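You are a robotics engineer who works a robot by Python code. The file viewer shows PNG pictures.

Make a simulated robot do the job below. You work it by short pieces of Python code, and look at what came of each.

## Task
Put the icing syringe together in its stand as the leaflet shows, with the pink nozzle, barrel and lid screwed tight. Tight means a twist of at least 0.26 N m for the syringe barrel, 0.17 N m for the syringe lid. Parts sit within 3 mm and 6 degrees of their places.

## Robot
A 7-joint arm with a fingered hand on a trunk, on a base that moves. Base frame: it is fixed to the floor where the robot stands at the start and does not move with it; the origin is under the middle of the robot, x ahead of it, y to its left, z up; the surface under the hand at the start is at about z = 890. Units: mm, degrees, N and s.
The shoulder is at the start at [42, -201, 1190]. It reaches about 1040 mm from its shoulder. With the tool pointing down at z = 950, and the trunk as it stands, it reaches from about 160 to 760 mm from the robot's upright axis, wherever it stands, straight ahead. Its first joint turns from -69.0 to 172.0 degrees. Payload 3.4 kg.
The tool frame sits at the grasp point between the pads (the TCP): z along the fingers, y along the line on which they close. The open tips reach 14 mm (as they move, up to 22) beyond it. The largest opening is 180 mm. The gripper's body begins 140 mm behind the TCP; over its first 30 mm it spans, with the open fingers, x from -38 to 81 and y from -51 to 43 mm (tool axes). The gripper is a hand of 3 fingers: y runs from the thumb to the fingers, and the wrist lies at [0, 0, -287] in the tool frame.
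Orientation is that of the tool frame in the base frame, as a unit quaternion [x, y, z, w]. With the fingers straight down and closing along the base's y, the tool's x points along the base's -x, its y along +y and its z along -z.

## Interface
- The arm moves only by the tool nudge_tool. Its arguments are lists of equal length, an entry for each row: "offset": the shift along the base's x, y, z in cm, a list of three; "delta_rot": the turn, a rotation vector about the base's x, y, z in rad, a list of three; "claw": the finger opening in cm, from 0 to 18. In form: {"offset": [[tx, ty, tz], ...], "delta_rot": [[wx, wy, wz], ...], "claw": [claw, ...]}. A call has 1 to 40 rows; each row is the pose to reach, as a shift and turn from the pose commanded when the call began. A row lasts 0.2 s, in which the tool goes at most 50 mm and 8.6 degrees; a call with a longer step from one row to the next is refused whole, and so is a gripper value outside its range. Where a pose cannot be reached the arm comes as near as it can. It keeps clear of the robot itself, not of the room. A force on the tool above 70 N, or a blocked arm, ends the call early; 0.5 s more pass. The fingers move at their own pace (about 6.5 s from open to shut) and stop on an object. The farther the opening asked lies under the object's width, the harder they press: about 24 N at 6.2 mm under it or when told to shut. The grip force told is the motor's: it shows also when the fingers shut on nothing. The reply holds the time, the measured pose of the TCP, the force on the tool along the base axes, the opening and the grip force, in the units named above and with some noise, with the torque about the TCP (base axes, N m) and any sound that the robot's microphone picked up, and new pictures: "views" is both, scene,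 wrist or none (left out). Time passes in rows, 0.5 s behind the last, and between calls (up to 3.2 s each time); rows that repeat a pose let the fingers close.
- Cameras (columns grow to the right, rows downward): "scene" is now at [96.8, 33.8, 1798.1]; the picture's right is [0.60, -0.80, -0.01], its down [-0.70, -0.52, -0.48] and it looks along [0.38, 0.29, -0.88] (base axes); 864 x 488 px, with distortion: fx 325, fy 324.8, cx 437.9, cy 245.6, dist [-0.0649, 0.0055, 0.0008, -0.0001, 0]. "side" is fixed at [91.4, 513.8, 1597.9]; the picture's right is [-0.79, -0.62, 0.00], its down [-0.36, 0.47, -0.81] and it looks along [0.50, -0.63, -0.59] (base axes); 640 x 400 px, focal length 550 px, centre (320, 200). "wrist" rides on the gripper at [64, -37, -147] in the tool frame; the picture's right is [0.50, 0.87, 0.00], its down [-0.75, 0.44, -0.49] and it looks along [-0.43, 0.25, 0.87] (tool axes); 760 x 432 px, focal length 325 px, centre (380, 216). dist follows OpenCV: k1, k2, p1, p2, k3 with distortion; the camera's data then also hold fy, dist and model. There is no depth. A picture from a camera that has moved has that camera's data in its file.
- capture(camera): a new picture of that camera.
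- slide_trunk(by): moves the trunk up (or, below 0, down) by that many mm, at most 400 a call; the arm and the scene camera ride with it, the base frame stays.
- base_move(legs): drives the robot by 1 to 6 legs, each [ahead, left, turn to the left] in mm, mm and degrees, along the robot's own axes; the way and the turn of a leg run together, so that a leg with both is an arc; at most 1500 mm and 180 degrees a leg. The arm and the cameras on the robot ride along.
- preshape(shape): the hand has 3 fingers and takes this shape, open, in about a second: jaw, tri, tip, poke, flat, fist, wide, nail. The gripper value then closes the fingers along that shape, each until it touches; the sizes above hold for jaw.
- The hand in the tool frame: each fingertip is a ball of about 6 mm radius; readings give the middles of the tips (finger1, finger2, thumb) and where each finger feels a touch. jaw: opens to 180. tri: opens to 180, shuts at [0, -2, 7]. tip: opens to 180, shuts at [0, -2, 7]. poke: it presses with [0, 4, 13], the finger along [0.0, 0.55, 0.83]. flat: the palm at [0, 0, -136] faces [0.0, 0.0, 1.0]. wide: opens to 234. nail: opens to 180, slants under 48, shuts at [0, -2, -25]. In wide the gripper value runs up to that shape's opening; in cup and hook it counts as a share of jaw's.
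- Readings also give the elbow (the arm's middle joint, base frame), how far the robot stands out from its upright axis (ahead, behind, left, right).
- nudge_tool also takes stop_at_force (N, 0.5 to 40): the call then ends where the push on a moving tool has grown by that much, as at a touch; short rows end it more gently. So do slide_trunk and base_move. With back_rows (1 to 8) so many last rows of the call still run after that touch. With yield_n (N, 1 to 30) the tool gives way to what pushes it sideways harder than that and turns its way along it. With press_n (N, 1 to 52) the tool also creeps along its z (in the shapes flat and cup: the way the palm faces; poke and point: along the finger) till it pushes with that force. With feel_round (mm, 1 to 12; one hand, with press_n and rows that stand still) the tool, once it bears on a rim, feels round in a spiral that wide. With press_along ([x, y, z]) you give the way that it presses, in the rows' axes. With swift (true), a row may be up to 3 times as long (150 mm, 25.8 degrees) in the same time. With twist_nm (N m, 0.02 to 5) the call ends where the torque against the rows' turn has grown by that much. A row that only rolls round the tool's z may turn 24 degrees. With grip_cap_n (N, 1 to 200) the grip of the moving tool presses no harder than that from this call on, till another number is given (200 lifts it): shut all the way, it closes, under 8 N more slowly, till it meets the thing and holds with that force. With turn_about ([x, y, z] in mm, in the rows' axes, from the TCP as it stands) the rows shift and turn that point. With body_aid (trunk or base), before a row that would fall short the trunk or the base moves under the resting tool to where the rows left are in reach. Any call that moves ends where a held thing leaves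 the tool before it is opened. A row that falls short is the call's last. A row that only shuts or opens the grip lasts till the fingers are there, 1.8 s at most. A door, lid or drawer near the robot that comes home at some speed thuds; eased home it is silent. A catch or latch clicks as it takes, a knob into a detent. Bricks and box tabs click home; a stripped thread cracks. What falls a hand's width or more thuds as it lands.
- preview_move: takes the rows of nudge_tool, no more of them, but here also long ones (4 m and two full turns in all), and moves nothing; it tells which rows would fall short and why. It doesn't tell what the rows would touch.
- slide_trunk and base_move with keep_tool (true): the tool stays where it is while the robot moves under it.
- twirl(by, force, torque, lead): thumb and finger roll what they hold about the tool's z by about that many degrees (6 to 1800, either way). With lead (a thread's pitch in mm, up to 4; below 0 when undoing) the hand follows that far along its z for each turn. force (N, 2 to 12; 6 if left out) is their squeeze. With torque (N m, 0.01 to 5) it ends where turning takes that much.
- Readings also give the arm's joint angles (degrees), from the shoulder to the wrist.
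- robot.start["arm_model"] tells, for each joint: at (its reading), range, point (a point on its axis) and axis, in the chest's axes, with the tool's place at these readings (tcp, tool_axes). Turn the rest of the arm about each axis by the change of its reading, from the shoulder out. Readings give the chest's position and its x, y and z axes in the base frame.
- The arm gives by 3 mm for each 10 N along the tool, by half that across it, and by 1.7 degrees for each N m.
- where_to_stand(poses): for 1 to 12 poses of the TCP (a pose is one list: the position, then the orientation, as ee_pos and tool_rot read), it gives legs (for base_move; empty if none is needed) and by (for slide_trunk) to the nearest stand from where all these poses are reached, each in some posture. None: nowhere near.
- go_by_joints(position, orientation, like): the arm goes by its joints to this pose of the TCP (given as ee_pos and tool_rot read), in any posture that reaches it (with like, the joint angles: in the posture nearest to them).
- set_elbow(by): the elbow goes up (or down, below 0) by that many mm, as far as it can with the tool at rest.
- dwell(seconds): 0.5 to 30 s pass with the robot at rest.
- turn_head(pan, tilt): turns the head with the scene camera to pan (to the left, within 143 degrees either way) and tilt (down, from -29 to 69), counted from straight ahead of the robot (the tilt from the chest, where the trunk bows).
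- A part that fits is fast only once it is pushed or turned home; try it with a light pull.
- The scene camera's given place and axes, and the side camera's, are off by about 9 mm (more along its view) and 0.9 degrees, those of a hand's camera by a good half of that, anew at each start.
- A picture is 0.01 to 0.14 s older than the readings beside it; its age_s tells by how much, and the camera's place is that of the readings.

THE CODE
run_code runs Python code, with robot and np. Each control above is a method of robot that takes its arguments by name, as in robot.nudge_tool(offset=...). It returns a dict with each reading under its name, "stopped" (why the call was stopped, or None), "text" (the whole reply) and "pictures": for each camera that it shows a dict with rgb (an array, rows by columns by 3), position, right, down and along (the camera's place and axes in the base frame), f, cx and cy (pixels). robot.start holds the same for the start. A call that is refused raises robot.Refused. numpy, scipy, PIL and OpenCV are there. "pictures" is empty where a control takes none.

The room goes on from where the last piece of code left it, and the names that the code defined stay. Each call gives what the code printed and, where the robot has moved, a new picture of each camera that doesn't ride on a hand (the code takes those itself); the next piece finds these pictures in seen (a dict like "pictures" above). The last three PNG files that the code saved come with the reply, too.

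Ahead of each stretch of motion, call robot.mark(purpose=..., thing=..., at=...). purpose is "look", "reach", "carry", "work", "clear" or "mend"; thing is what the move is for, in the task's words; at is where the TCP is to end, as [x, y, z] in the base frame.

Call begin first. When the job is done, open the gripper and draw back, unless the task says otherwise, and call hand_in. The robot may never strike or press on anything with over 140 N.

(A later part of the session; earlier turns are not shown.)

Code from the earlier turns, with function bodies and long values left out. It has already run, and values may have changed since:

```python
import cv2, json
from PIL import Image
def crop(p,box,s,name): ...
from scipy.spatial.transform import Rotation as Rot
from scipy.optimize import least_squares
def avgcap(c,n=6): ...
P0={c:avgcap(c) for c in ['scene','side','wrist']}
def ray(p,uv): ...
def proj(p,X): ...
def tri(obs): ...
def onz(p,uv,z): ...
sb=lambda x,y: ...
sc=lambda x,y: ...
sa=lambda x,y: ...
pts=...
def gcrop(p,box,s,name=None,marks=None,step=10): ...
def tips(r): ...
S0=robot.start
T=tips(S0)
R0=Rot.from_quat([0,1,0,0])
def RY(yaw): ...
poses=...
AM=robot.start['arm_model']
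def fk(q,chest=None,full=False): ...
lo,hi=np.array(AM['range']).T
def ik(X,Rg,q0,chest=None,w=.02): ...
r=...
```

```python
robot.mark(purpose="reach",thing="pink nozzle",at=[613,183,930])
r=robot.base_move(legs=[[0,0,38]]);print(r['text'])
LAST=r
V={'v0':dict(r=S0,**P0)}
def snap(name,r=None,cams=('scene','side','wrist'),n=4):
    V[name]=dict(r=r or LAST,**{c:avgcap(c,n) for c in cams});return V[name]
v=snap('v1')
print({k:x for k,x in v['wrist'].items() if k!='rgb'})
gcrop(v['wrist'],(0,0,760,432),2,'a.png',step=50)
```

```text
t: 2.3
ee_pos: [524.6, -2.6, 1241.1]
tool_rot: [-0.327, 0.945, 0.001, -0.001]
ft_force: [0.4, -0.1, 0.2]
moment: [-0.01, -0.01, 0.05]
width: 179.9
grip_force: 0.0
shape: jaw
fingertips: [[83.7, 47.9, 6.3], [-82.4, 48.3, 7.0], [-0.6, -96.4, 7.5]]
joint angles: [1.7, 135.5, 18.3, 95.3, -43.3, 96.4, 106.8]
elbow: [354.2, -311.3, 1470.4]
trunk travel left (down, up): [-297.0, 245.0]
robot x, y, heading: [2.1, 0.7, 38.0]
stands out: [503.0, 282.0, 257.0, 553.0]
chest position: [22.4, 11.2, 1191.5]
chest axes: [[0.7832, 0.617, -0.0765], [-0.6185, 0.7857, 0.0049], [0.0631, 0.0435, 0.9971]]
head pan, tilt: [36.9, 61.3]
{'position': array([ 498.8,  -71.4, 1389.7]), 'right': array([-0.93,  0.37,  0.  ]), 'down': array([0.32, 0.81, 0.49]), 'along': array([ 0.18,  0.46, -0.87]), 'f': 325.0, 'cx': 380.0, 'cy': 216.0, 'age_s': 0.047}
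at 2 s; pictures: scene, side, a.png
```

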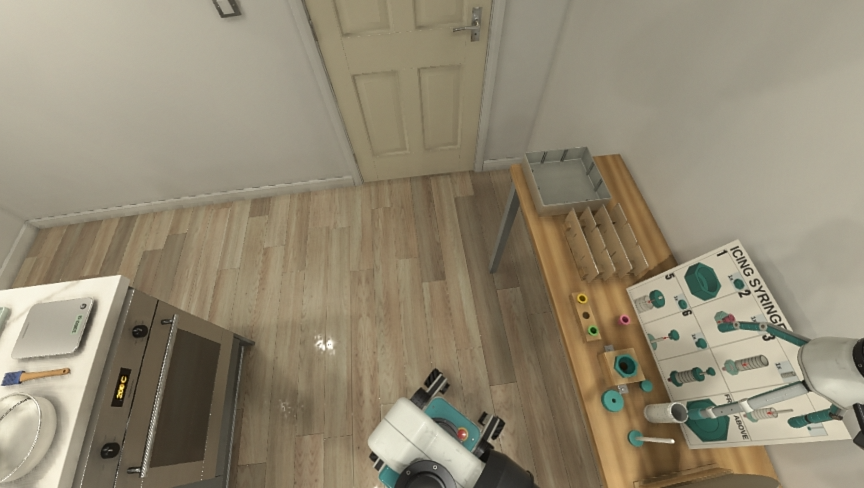

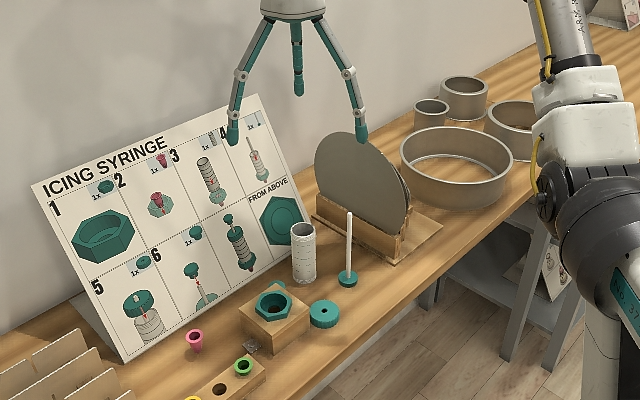

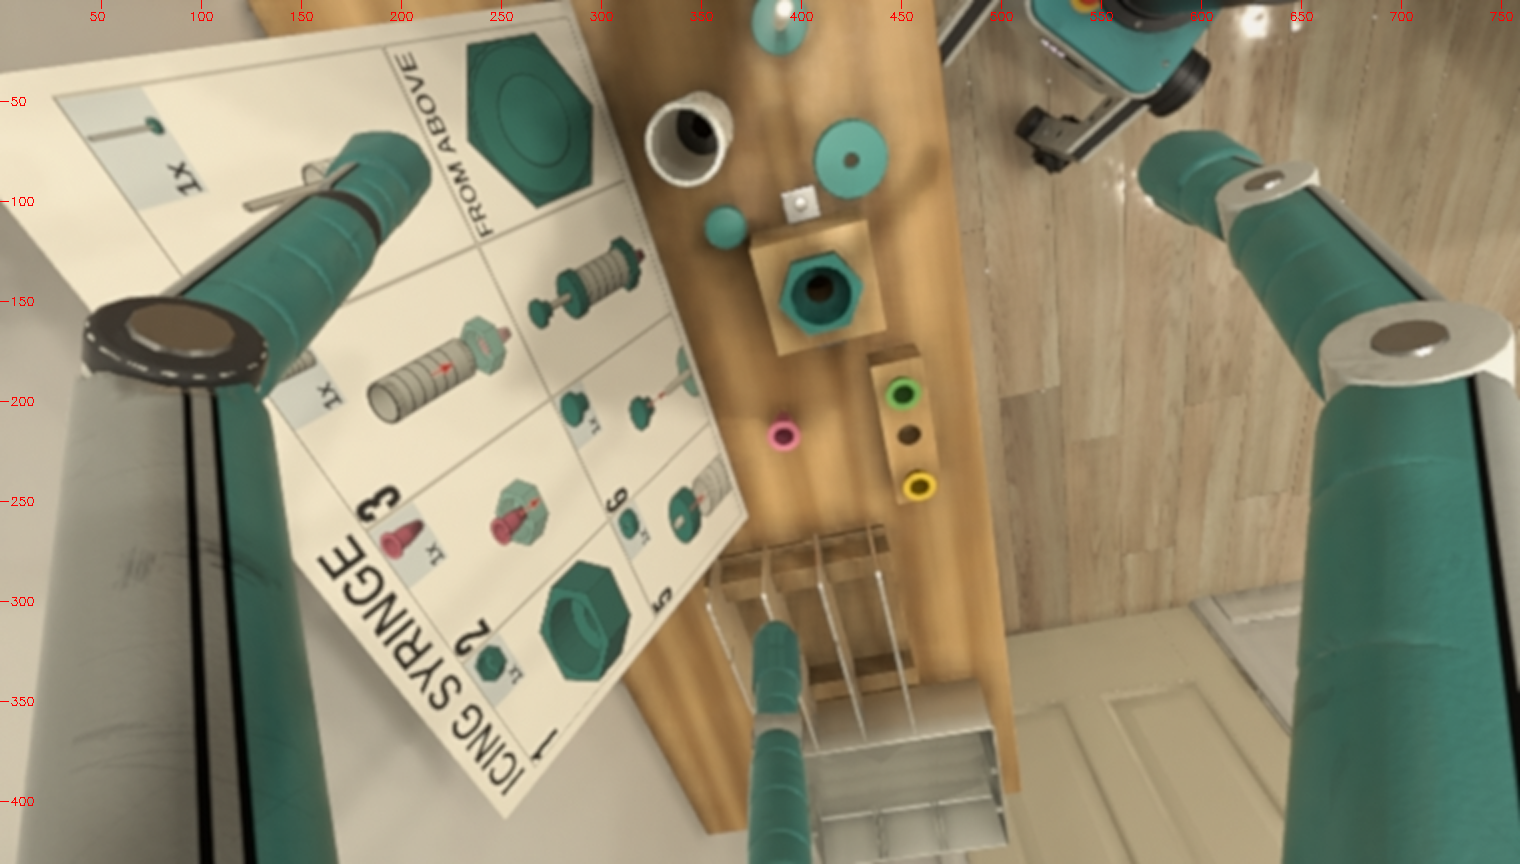

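```python
gcrop(v['wrist'],(310,0,480,260),5,'a.png')
gcrop(v['side'],(210,0,390,160),6,'b.png',[proj(v['side'],tips(LAST))])
gcrop(v['scene'],(560,280,710,460),6,'c.png')
```

```text
at 2 s; pictures: a.png, b.png, c.png
```

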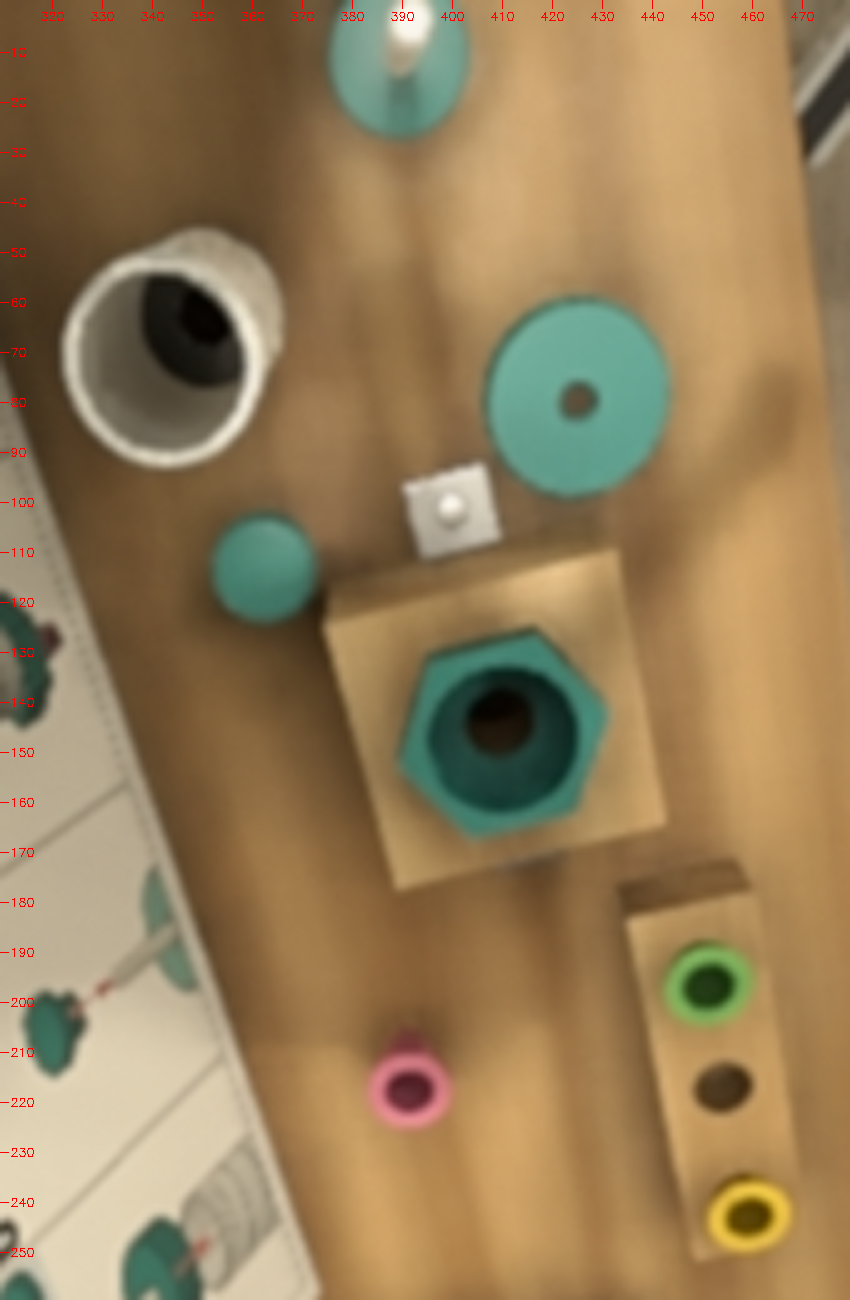

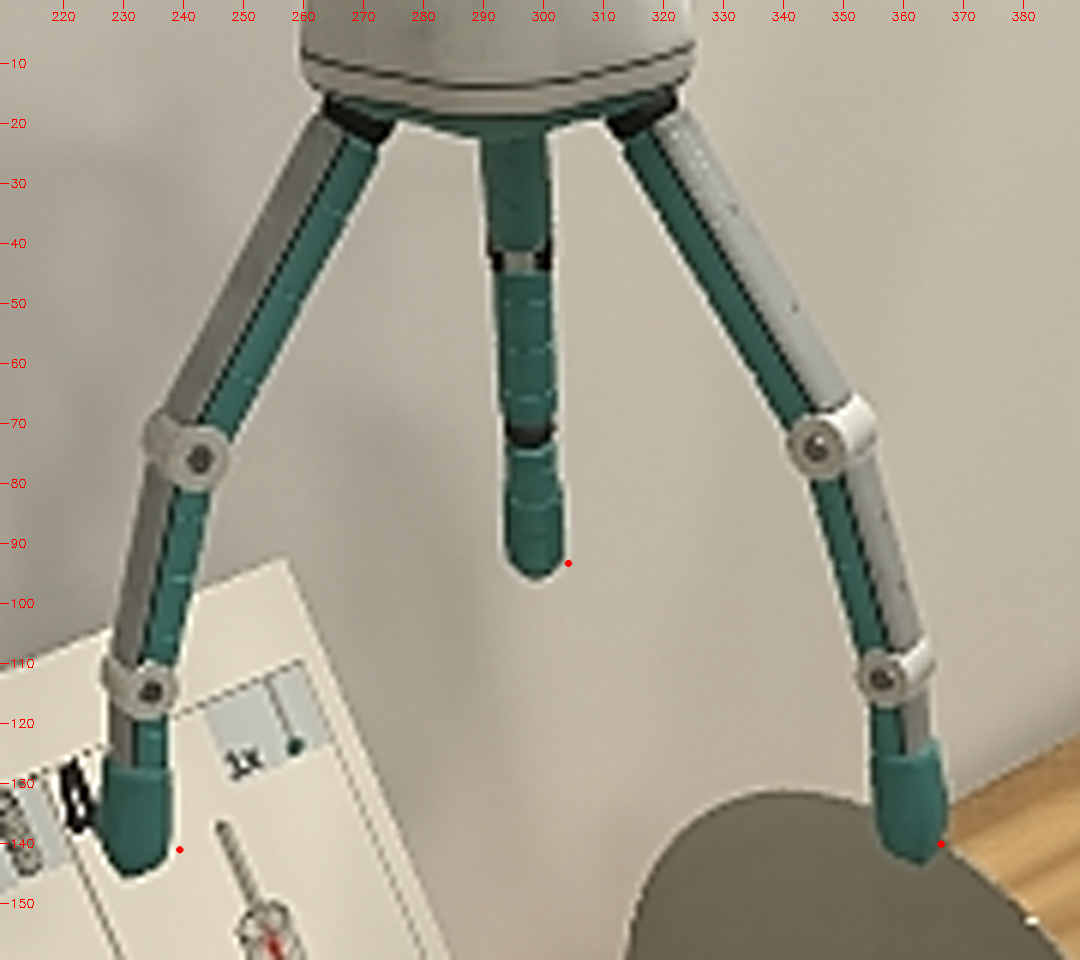

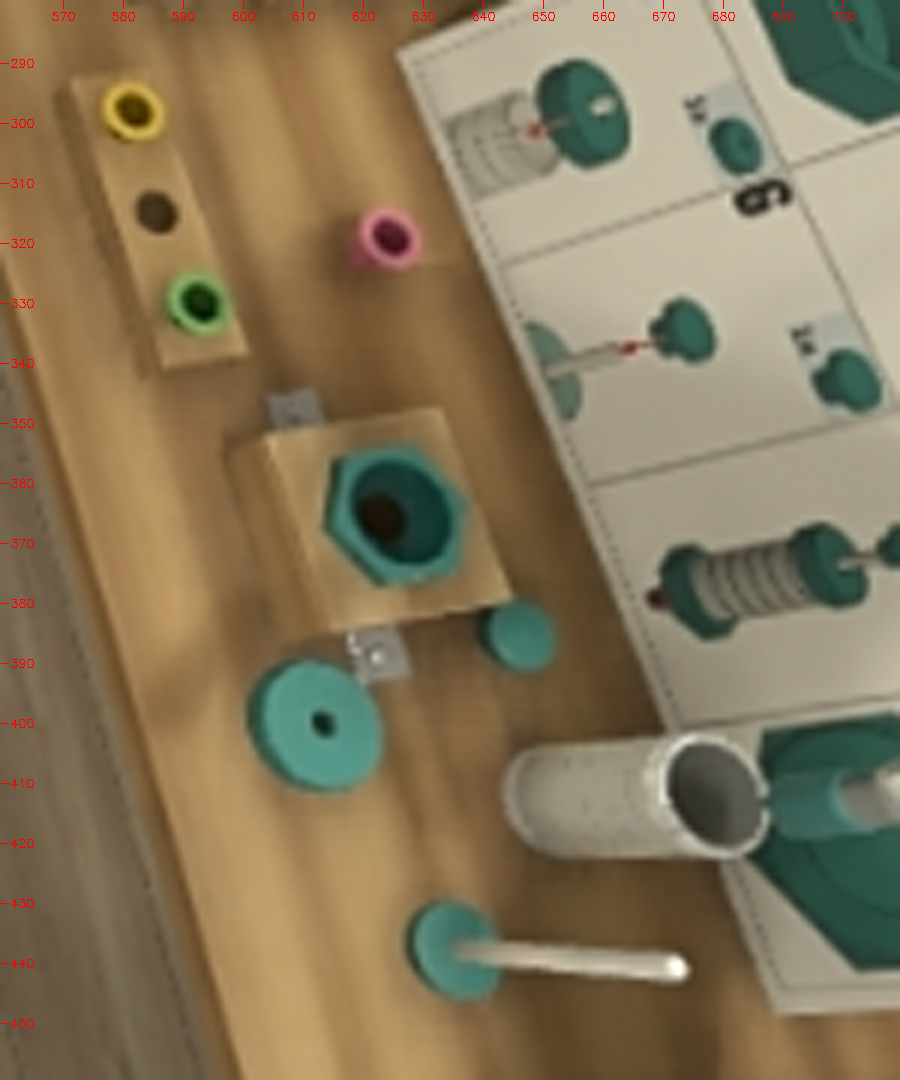

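```python
OBS=[]  # (view,cam,name or xyz,uv,sigma)
def add(view,cam,box0,s,d,sig=.5):
    for k,(x,y) in d.items():
        uv=np.array([box0[0]+(x+.5)/s-.5,box0[1]+(y+.5)/s-.5])
        if k in('f1','f2','th'):
            OBS.append((view,cam,tips(V[view]['r'])[['f1','f2','th'].index(k)],uv,sig*(2 if cam!='wrist' else 10)))
        else: OBS.append((view,cam,k,uv,sig))
for k,(a,b) in pts.items():
    if k in('screw',):continue
    OBS.append(('v0','side',k,np.array(a),.5 if k!='knob' else 2));OBS.append(('v0','scene',k,np.array(b),.5))
add('v0','side',(400,0),8,{'f2':(129,510),'th':(793,390),'f1':(914,712)})
add('v0','scene',(670,300),6,{'f2':(314,164),'f1':(135,683),'th':(741,733)})
add('v0','wrist',(140,40),2.5,{'nozzle':(1068,680),'green':(1173,596),'hole':(1200,613),'yellow':(1244,652),'ring':(1045,587),'barrel':(886,603),'rodtop':(947,544),'lid':(995,457),'st1':(1030,637),'st2':(1122,568),'st3':(1050,512),'st4':(955,584),'leafBL':(1066,738),'f2':(620,700),'th':(138,108),'f1':(1128,108)})
add('v1','wrist',(310,0),5,{'nozzle':(409,1091),'green':(708,986),'hole':(723,1087),'yellow':(749,1217),'ring':(503,739),'barrel':(163,360),'rodtop':(409,17),'lid':(578,400),'knob':(264,569),'st1':(397,891),'st2':(668,822),'st3':(617,549),'st4':(323,624)})
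add('v1','wrist',(0,0),2,{'leafBL':(748,517),'leafTL':(505,819)})
add('v1','side',(210,0),6,{'f2':(133,842),'th':(535,548),'f1':(912,829)})
add('v1','scene',(560,280),6,{'nozzle':(391,237),'green':(201,302),'hole':(157,213),'yellow':(134,110),'ring':(401,513),'barrel':(712,796),'rodtop':(676,968),'lid':(323,723),'knob':(522,637),'st1':(441,408),'st2':(263,436),'st3':(327,633),'st4':(513,600),'leafBL':(397,52),'piston':(459,950)})
def corr(p,c):
    B=np.stack([p['right'],p['down'],p['along']],1)
    U,_,Vt=np.linalg.svd(B);B=U@Vt
    q=dict(p);q['position']=p['position']+B@c[:3]
    B2=B@Rot.from_rotvec(np.radians(c[3:6])).as_matrix()
    q['right'],q['down'],q['along']=B2.T
    return q
CAL={c:np.zeros(6) for c in['scene','side','wrist']};PT={};VC={}
def cam(view,c):
    p=V[view][c] if isinstance(view,str) else view
    q=corr(p,CAL[c])
    if isinstance(view,str) and (view,c) in VC: q=corr(q,VC[view,c])
    return q
def BA(show=True):
    names=sorted({o[2] for o in OBS if isinstance(o[2],str)})
    names=[n for n in names if sum(isinstance(o[2],str) and o[2]==n for o in OBS)>1]
    for n in names:
        if n not in PT: PT[n]=tri([(cam(o[0],o[1]),o[3]) for o in OBS if isinstance(o[2],str) and o[2]==n])[0]
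    cs=['scene','side','wrist'];vs=sorted({(o[0],o[1]) for o in OBS});vm=[x for x in vs if x[1]!='side']
    ob=[o for o in OBS if not isinstance(o[2],str) or o[2] in names]
    grp={k:[o for o in ob if (o[0],o[1])==k] for k in vs}
    def unpack(x):
        for i,c in enumerate(cs):CAL[c]=x[6*i:6*i+6]
        for i,k in enumerate(vm):VC[k]=x[18+6*i:24+6*i]
        b=18+6*len(vm)
        for i,n in enumerate(names):PT[n]=x[b+3*i:b+3*i+3]
    def f(x):
        unpack(x);res=[]
        for k,os_ in grp.items():
            if not os_: continue
            X=np.array([PT[o[2]] if isinstance(o[2],str) else o[2] for o in os_])
            res.append(((proj(cam(*k),X)-np.array([o[3] for o in os_]))/np.array([o[4] for o in os_])[:,None]).ravel())
        for c in cs: res.append(CAL[c]/np.array([7,7,10,.7,.7,.7])/(.6 if c=='wrist' else 1))
        for k in vm: res.append(VC[k]/np.array([.3,.3,.3,.08,.08,.08])/(4 if k[0]=='v0' else 1))
        res.append(np.array([PT['st1'][2]-PT['st3'][2],PT['st2'][2]-PT['st4'][2],PT['leafTL'][2]-PT['leafTR'][2],*(PT['rodtop']-PT['piston'])[:2]])/.5)
        return np.concatenate(res)
    x0=np.concatenate([CAL[c] for c in cs]+[VC.get(k,np.zeros(6)) for k in vm]+[PT[n] for n in names])
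    s=least_squares(f,x0,loss='soft_l1',f_scale=2);unpack(s.x)
    sd=np.sqrt(np.diag(np.linalg.inv(s.jac.T@s.jac)))
    if show:
        print('rms',np.sqrt(np.mean(s.fun**2)))
        for i,c in enumerate(cs):print(c,CAL[c],sd[6*i:6*i+6])
        b=18+6*len(vm)
        for i,n in enumerate(names):print(n,PT[n],sd[b+3*i:b+3*i+3])
        for o in ob:
            e=proj(cam(o[0],o[1]),PT[o[2]] if isinstance(o[2],str) else o[2])-o[3]
            if np.abs(e).max()>2*o[4]:print('  res',o[:3],e)
BA()
```

```text
rms 0.45895186734578025
scene [ 5.86  6.79 10.28 -0.58 -1.18  0.01] [3.49 3.83 2.68 0.22 0.25 0.23]
side [3.49 4.15 7.22 0.18 0.27 0.62] [3.09 3.05 3.05 0.22 0.21 0.17]
wrist [-2.83  2.43  8.03 -0.34 -0.33  0.01] [1.53 1.68 1.06 0.24 0.27 0.2 ]
barrel [557.82 -46.81 999.24] [1.43 1.44 1.8 ]
green [486.38 181.34 931.3 ] [1.87 1.79 2.35]
hole [491.54 225.78 919.56] [1.99 1.9  2.53]
knob [566.37  17.71 911.57] [1.93 1.73 3.23]
leafBL [654.55 271.75 895.08] [2.48 2.24 2.97]
leafTL [ 804.7   252.93 1152.44] [2.36 2.12 1.89]
leafTR [ 755.5  -162.63 1152.43] [2.15 1.9  1.91]
lid [469.71   9.49 906.39] [1.62 1.58 2.15]
nozzle [586.91 185.28 925.62] [2.04 1.91 2.49]
piston [487.47 -83.11 901.02] [1.31 1.34 2.25]
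ring [518.84  77.13 950.39] [1.66 1.61 2.08]
rodtop [ 487.59  -82.98 1044.66] [1.19 1.25 1.46]
st1 [562.65 112.55 939.22] [1.83 1.75 2.1 ]
st2 [483.55 121.43 939.08] [1.72 1.68 2.09]
st3 [473.84  43.28 939.32] [1.58 1.55 2.07]
st4 [553.25  32.76 938.88] [1.7  1.61 2.08]
yellow [497.38 271.01 930.4 ] [2.14 2.38 2.98]
at 2 s; pictures: none, as the robot has not moved
```

```python
from scipy.interpolate import PchipInterpolator
YAW=[38.0]
def curyaw(r=None):
    r=r or LAST
    R=Rot.from_quat(r['tool_rot'])*R0.inv()
    y=R.as_euler('zyx',degrees=True)[0]
    return y+360*round((YAW[0]-y)/360)
def tilt(r=None):
    r=r or LAST
    z=Rot.from_quat(r['tool_rot']).apply([0,0,1]);return np.degrees(z[:2])
def brief(r):
    print('t',r['t'],'pos',r['ee_pos'],'yaw %.1f'%curyaw(r),'tilt',tilt(r),'F',r['ft_force'],'M',r['moment'],'w',r['width'],'g',r['grip_force'],'stopped:',r['stopped'])
    for l in r['text'].split('\n'):
        if l.split(':')[0] not in('t','ee_pos','tool_rot','ft_force','moment','width','grip_force','shape','elbow','trunk travel left (down, up)','robot x, y, heading','stands out','chest position','chest axes','head pan, tilt'):print('   ',l)
def rows(wps,v=180,w=38,minrows=2,level=True):
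    # wps: list of (x,y,z,yaw); smooth path, eased at both ends
    p0=np.r_[LAST['ee_pos'],curyaw()]
    W=np.vstack([p0]+[np.array(x,float) for x in wps])
    d=np.diff(W,axis=0);seg=np.maximum(np.maximum(np.linalg.norm(d[:,:3],axis=1)/v,np.abs(d[:,3])/w),1e-3)
    s=np.r_[0,np.cumsum(seg)];F=PchipInterpolator(s,W)
    n=max(minrows,int(np.ceil(s[-1]/.2))+1)
    Rc=Rot.from_quat(LAST['tool_rot']);dl=(RY(p0[3])*Rc.inv()).as_rotvec()*(1 if level else 0)
    while True:
        k=np.arange(n)+.5;ramp=min(2.5,n/2);sp=np.minimum(1,np.minimum(k,n-k)/ramp);u=np.cumsum(sp)/sp.sum()
        Q=F(u*s[-1]);dd=np.diff(np.vstack([p0,Q]),axis=0)
        if np.linalg.norm(dd[:,:3],axis=1).max()<48 and np.abs(dd[:,3]).max()<8.45:break
        n+=1
    off=((Q[:,:3]-p0[:3])/10).tolist();rot=[]
    for q,uu in zip(Q,u):
        a=np.radians(q[3]-p0[3])
        rot.append((Rot.from_rotvec([0,0,a])*Rot.from_rotvec(dl*uu)).as_rotvec().tolist())
    return off,rot
def go(wps,claw,v=180,w=38,minrows=2,hold=0,level=True,preview=False,**kw):
    global LAST
    off,rot=rows(wps,v,w,minrows,level)
    off+= [off[-1]]*hold;rot+=[rot[-1]]*hold
    cl=[claw/10]*len(off)
    if preview:
        print(len(off),robot.preview_move(offset=off,delta_rot=rot,claw=cl)['text']);return
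    LAST=robot.nudge_tool(offset=off,delta_rot=rot,claw=cl,**kw);YAW[0]=wps[-1][3];YAW[0]=curyaw();brief(LAST);return LAST
go([(575,160,1060,145),(587,185,960,175),(587,185,920,175)],50,preview=True)
go([(578,162,1060,145)],60)
v=snap('v2')
names=list(PT)
gcrop(v['wrist'],(0,0,760,432),2,'a.png',[proj(cam('v2','wrist'),PT[n]) for n in names],step=50)
```

```text
26 every row is in reach
fingertips at the last pose, as now bent (base frame): [[664.0, 130.0, 915.0], [498.0, 145.0, 915.0], [594.0, 281.0, 915.0]]
t 6.8 pos [576.3, 162.2, 1062.0] yaw 144.9 tilt [-0.07 -0.22] F [0.0, 0.2, 0.0] M [-0.03, 0.02, 0.04] w 58.6 g 0.0 stopped: None
    fingertips: [[31.0, 17.3, 7.9], [-31.2, 17.7, 7.3], [0.1, -36.0, 7.4]]
    joint angles: [-37.4, 139.7, 40.4, 89.7, -54.7, 79.1, 13.4]
    joints allow a turn about the tool's z of: [160.0, -190.0]
at 7 s; pictures: scene, side, a.png
```

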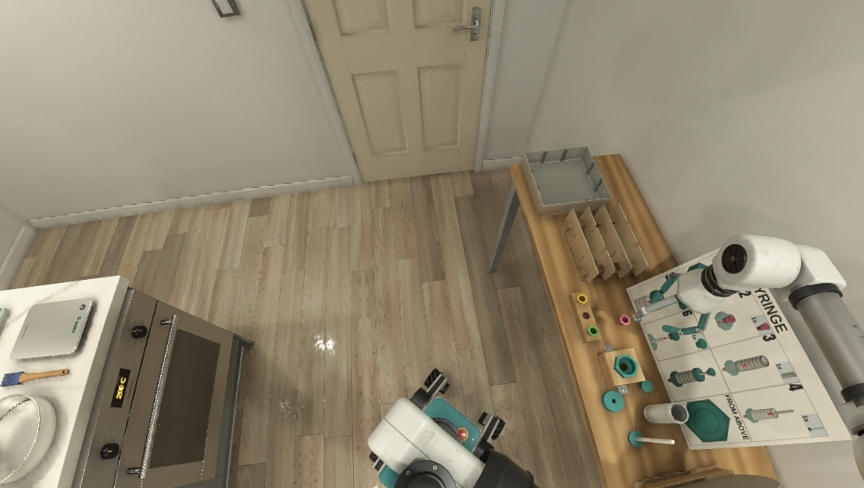

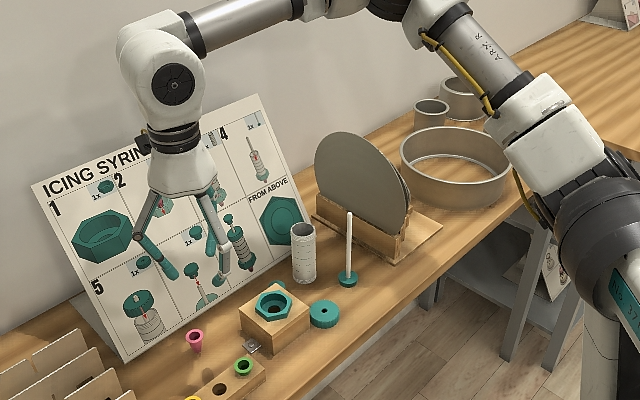

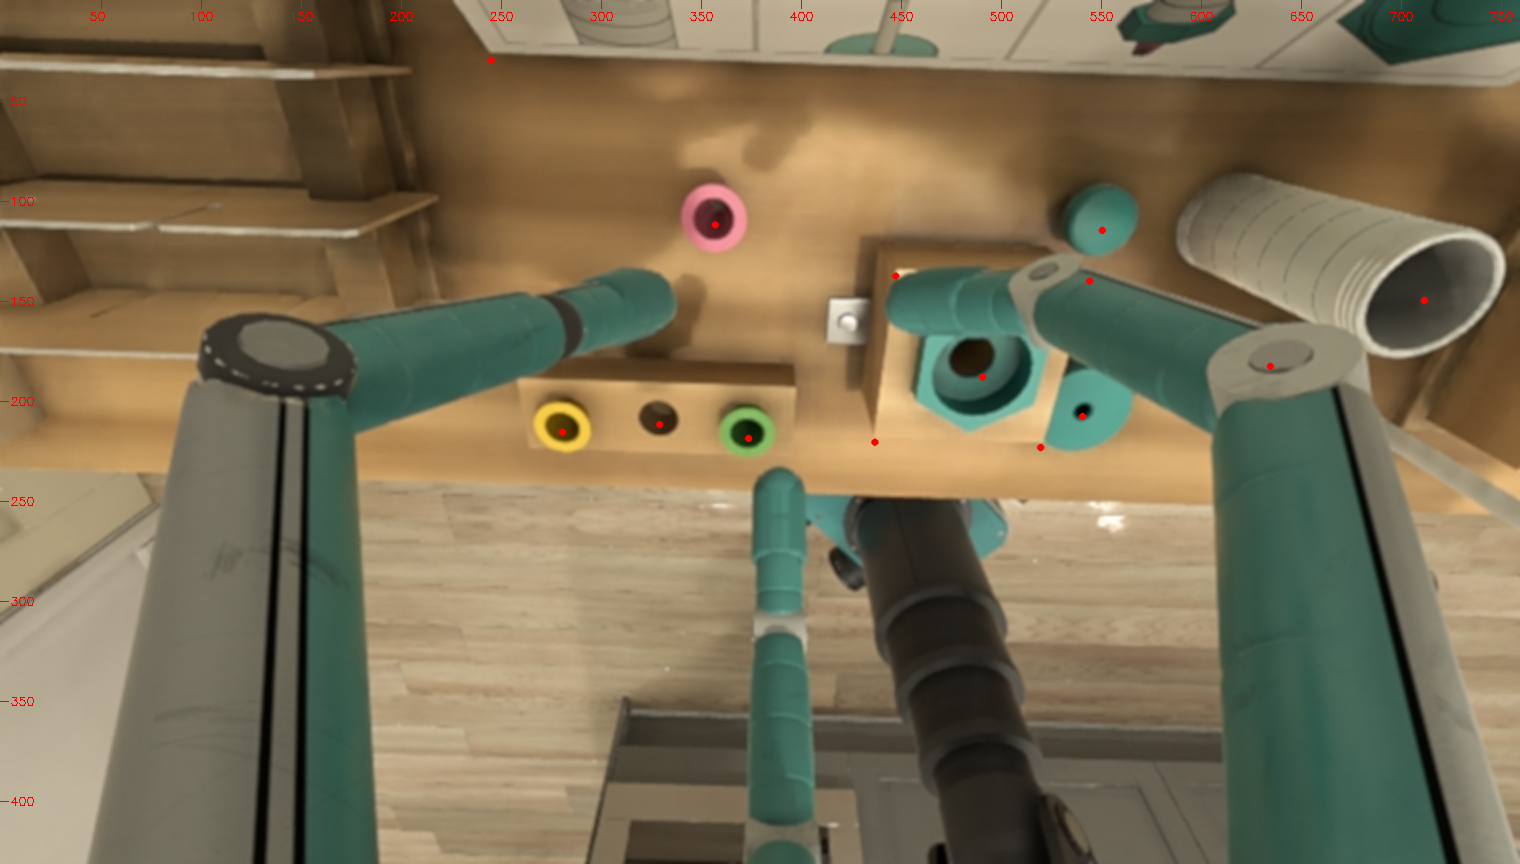

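```python
gcrop(v['wrist'],(250,80,580,260),5,'a.png')
gcrop(v['side'],(120,170,300,400),5,'b.png',[proj(cam('v2','side'),tips(LAST))])
gcrop(v['wrist'],(570,70,760,200),5,'c.png')
print(proj(cam('v2','wrist'),tips(LAST)))
print(LAST['text'])
```

```text
[[453.34 150.3 ]
 [387.56 244.73]
 [323.61 150.87]]
t: 6.8
ee_pos: [576.3, 162.2, 1062.0]
tool_rot: [0.953, -0.301, 0.0, 0.002]
ft_force: [0.0, 0.2, 0.0]
moment: [-0.03, 0.02, 0.04]
width: 58.6
grip_force: 0.0
shape: jaw
fingertips: [[31.0, 17.3, 7.9], [-31.2, 17.7, 7.3], [0.1, -36.0, 7.4]]
joint angles: [-37.4, 139.7, 40.4, 89.7, -54.7, 79.1, 13.4]
elbow: [474.7, -176.4, 1401.9]
joints allow a turn about the tool's z of: [160.0, -190.0]
trunk travel left (down, up): [-297.0, 245.0]
robot x, y, heading: [2.0, 0.7, 38.0]
stands out: [637.0, 282.0, 257.0, 526.0]
chest position: [23.6, 12.4, 1189.2]
chest axes: [[0.7835, 0.6164, -0.0783], [-0.6181, 0.7861, 0.0044], [0.0643, 0.045, 0.9969]]
head pan, tilt: [36.9, 61.3]
at 7 s; pictures: a.png, b.png, c.png
```

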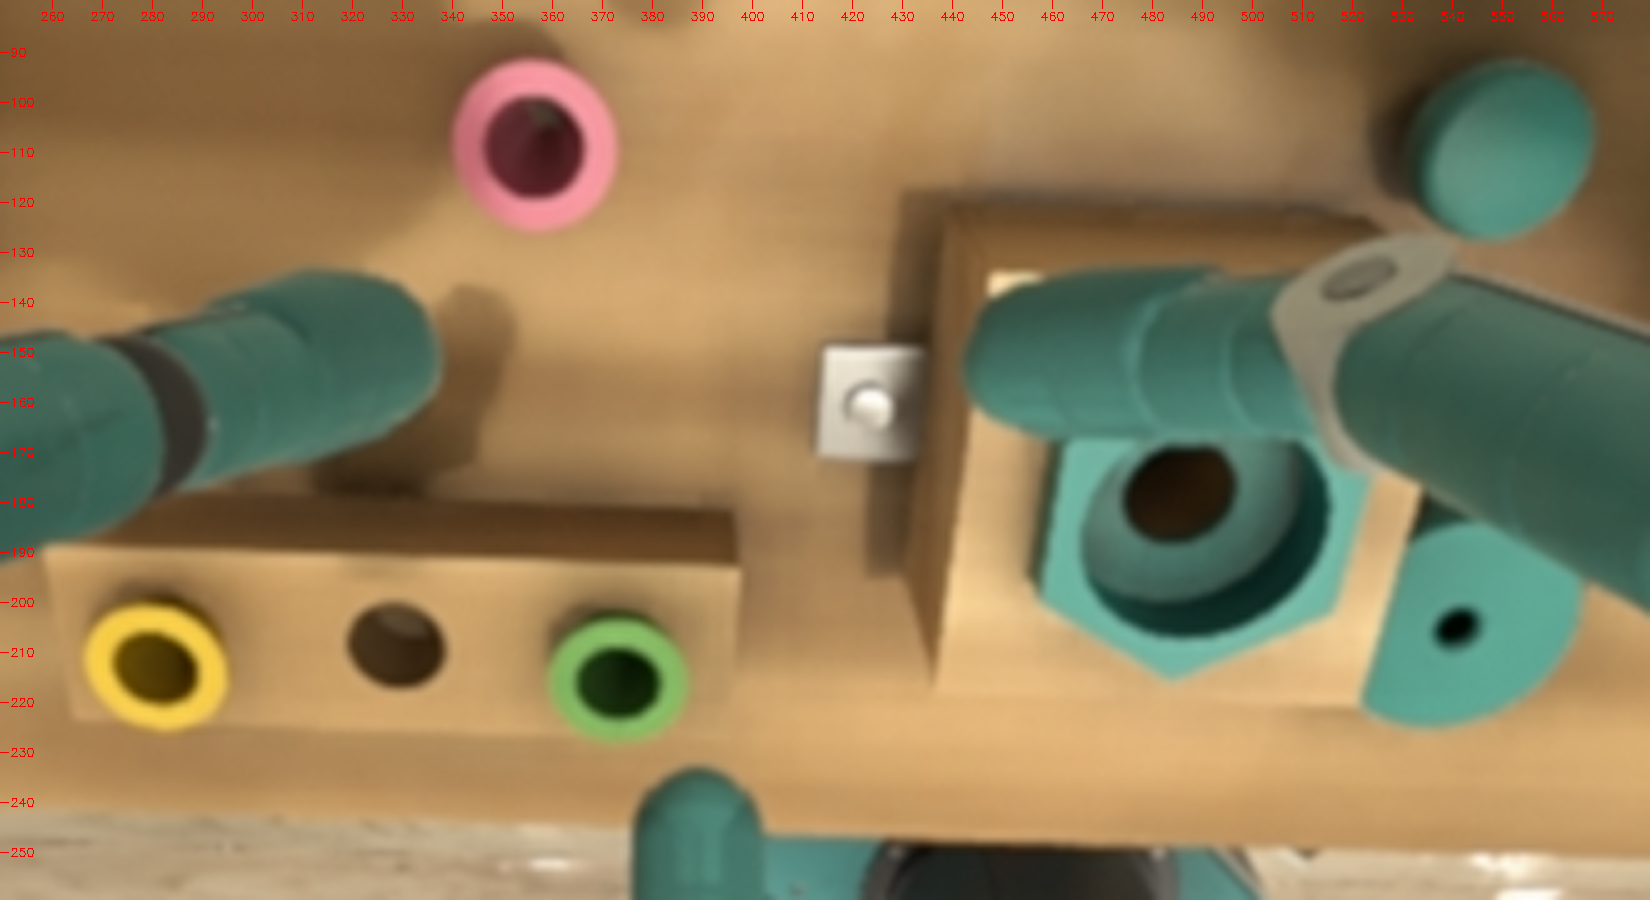

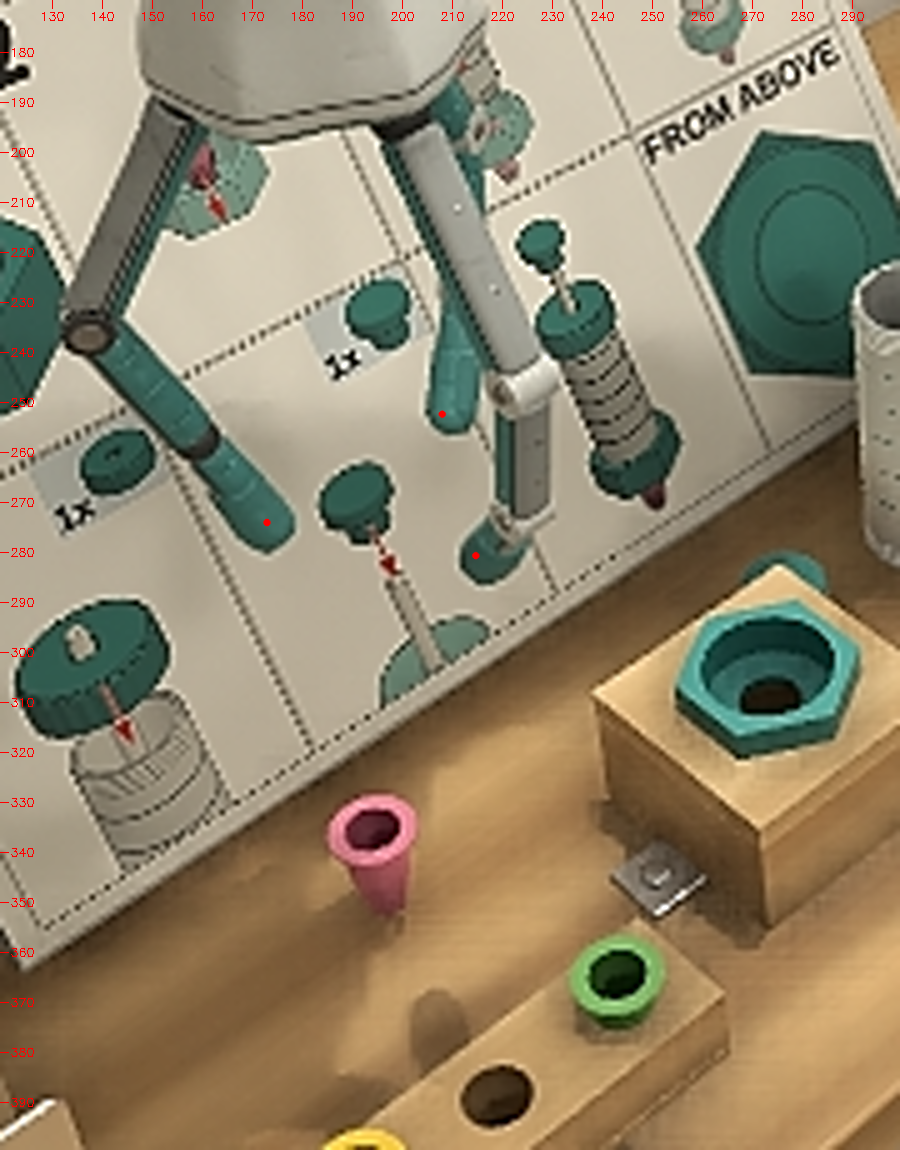

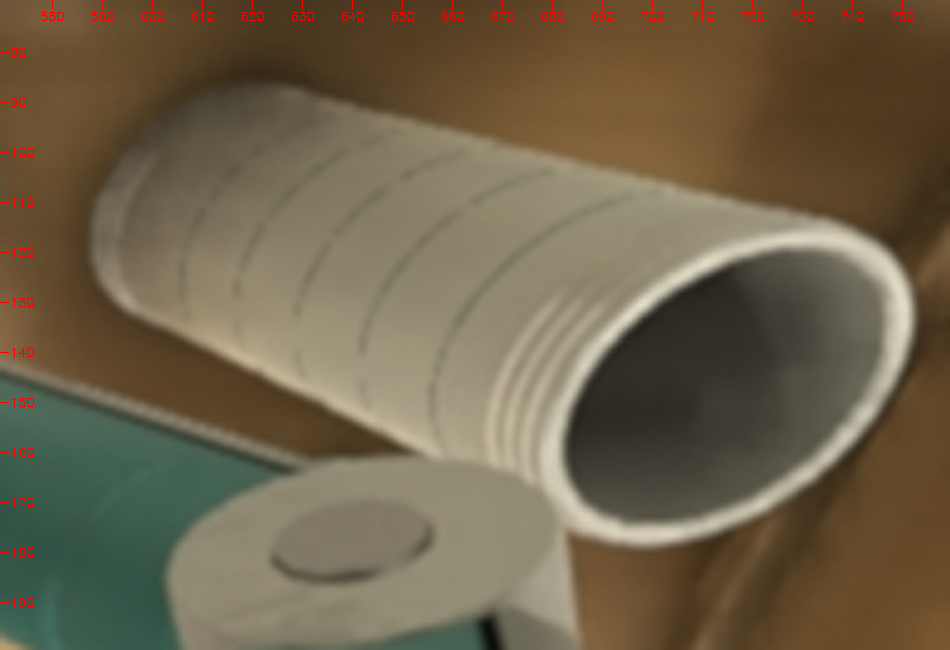

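```python
add('v2','wrist',(250,80),5,{'nozzle':(534.5,146.5),'green':(618,682),'hole':(396,645),'yellow':(155,668),'ring':(1205,521),'lid':(1457,626),'knob':(1504,152),'st1':(990,272),'st2':(935,690),'st3':(1360,707)})
add('v2','wrist',(570,70),5,{'barrel':(721,385)},.8)
add('v2','wrist',(0,0),2,{'leafBL':(489,52)},1)
add('v2','side',(120,170),5,{'th':(268,524),'f2':(452,408),'f1':(485,558)})
BA()
from scipy.ndimage import map_coordinates, gaussian_filter
def circ(c,r,n=72,a0=0,a1=360,R=None):
    a=np.radians(np.linspace(a0,a1,n,endpoint=False));P=r*np.c_[np.cos(a),np.sin(a),0*a]
    if R is not None:P=R.apply(P)
    return np.asarray(c,float)+P
def edges(p,c,r,win=2.5,n=90,a0=0,a1=360,thr=6):
    im=p['rgb'].astype(float);U=proj(p,circ(c,r,n,a0,a1));U2=proj(p,circ(c,r,n,a0+.5,a1+.5))
    T=U2-U;N=np.c_[T[:,1],-T[:,0]];N/=np.linalg.norm(N,axis=1)[:,None]
    t=np.arange(-win,win+.01,.1);out=[]
    ims=[gaussian_filter(im[...,k],.5) for k in range(3)]
    Q=U[:,None]+t[None,:,None]*N[:,None]
    pr=np.stack([map_coordinates(i,[Q[...,1],Q[...,0]],order=3,mode='nearest') for i in ims],-1)
    g=np.linalg.norm(np.gradient(pr,.1,axis=1),axis=-1);j=g.argmax(1)
    ok=(j>0)&(j<len(t)-1)&(g.max(1)>thr)
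    return Q[np.arange(n),j][ok]
def fitc(views,c,r,fixz=False,fixr=False,win=2.5,it=3):
    # views: list of cam or (cam,a0,a1)
    views=[x if isinstance(x,tuple) else (x,0,360) for x in views];x=np.r_[c,r].astype(float);x0=x.copy()
    for i in range(it):
        E=[edges(p,x[:3],x[3],win if i==0 else min(win,1.8),90,a0,a1) for p,a0,a1 in views]
        RS=[np.array([ray(p,e)[1] for e in EE]) for (p,_,_),EE in zip(views,E)]
        def f(x):
            res=[]
            for (p,_,_),D in zip(views,RS):
                if len(D)==0: continue
                o=p['position'];L=(x[2]-o[2])/D[:,2];X=o+D*L[:,None]
                res.append((np.linalg.norm(X[:,:2]-x[:2],axis=1)-x[3])*p['f']/L)
            res.append([100*fixz*(x[2]-x0[2]),100*fixr*(x[3]-x0[3])]);return np.concatenate(res)
        s=least_squares(f,x,loss='cauchy',f_scale=.4);x=s.x
    return x,round(float(np.median(np.abs(s.fun))),2),[len(e) for e in E]
W1,W2,SD=cam('v1','wrist'),cam('v2','wrist'),cam('v1','side')
for n,rr in [('nozzle',13),('nozzle',8),('ring',20.5),('barrel',17),('barrel',20),('lid',25),('lid',5),('knob',15)]:
    print(n,*fitc([W1,W2,SD],PT[n],rr))
print('ringhole',*fitc([W1,W2,SD],PT['ring']-[0,0,16],10))
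```

```text
rms 2.675108174062212
scene [ 5.49  7.59  9.62 -0.45 -1.12 -0.02] [3.35 3.68 1.84 0.2  0.21 0.22]
side [4.35 5.99 5.76 0.3  0.15 0.78] [2.89 2.92 1.63 0.2  0.19 0.12]
wrist [-2.75  2.81  8.02 -0.45 -0.49 -0.  ] [1.06 1.16 0.88 0.16 0.15 0.16]
barrel [559.01 -46.38 999.37] [0.69 0.62 1.26]
green [487.97 182.38 930.82] [0.69 0.69 1.51]
hole [493.37 226.87 918.86] [0.74 0.75 1.59]
knob [568.65  18.46 909.6 ] [0.71 0.74 1.67]
leafBL [656.59 272.71 895.05] [1.   0.97 2.02]
leafTL [ 806.39  253.65 1153.35] [1.51 1.07 1.5 ]
leafTR [ 756.46 -162.53 1153.35] [1.78 1.33 1.55]
lid [471.31  10.19 905.59] [0.67 0.64 1.48]
nozzle [588.49 186.18 925.65] [0.72 0.73 1.65]
piston [488.68 -82.62 900.74] [0.75 0.69 1.87]
ring [520.81  77.92 949.39] [0.63 0.61 1.41]
rodtop [ 488.7   -82.56 1044.45] [0.61 0.56 1.16]
st1 [564.38 113.17 939.25] [0.66 0.66 1.42]
st2 [485.16 122.34 938.53] [0.65 0.64 1.41]
st3 [475.23  43.41 939.51] [0.64 0.63 1.41]
st4 [554.92  33.36 938.4 ] [0.75 0.69 1.43]
yellow [498.92 271.6  930.5 ] [0.85 0.94 1.78]
  res ('v2', 'side', array([ 540.58,  165.6 , 1054.73])) [ 5.62 29.43]
  res ('v2', 'side', array([ 591.73,  130.2 , 1054.2 ])) [ -7.72 -28.7 ]
nozzle [588.42 186.23 925.98  13.54] 0.19 [59, 90, 83]
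nozzle [588.37 186.35 926.35   8.22] 0.1 [90, 90, 90]
ring [520.16  78.33 950.45  20.86] 0.14 [90, 78, 90]
barrel [ 558.69  -45.46 1000.91   18.16] 0.3 [90, 90, 89]
barrel [ 560.35  -44.8  1001.64   19.35] 0.35 [83, 70, 90]
lid [471.34  10.43 906.17  24.22] 0.14 [90, 56, 89]
lid [471.25  10.36 906.01   4.47] 0.23 [90, 90, 90]
knob [568.28  18.78 912.43  14.09] 0.17 [90, 87, 68]
ringhole [520.11  78.2  935.14   9.74] 0.2 [90, 90, 87]
at 7 s; pictures: none, as the robot has not moved
```

```python
OBS[:]=[o for o in OBS if not(o[0]=='v2' and o[1]=='side')]
add('v2','side',(120,170),5,{'th':(268,524),'f1':(452,408),'f2':(485,558)})
BA(False);print(PT['nozzle'],PT['ring'])
robot.mark(purpose="reach",thing="pink nozzle",at=[588.4,186.2,923])
go([(588.4,186.2,965,175),(588.4,186.2,923,175)],44,v=110)
v=snap('v3')
W3=cam('v3','wrist')
gcrop(v['wrist'],(200,60,620,360),3.5,'a.png',[proj(W3,circ(PT['nozzle'],13.5)),proj(W3,tips(LAST)),proj(W3,circ([520.16,78.33,950.45],20.9))],step=20)
gcrop(v['side'],(120,230,300,400),5,'b.png',[proj(cam('v3','side'),tips(LAST))])
```

```text
[588.67 186.34 925.3 ] [520.92  78.05 949.04]
t 9.1 pos [586.5, 185.2, 923.9] yaw 175.1 tilt [-0.22  0.24] F [0.3, 0.2, -0.2] M [0.0, 0.03, -0.01] w 44.1 g 0.0 stopped: None
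    fingertips: [[23.5, 13.3, 7.2], [-24.4, 13.5, 7.0], [0.1, -29.1, 6.7]]
    joint angles: [-53.0, 140.2, 42.6, 89.5, -63.1, 67.3, -13.0]
    joints allow a turn about the tool's z of: [190.0, -160.0]
at 9 s; pictures: scene, side, a.png, b.png
```

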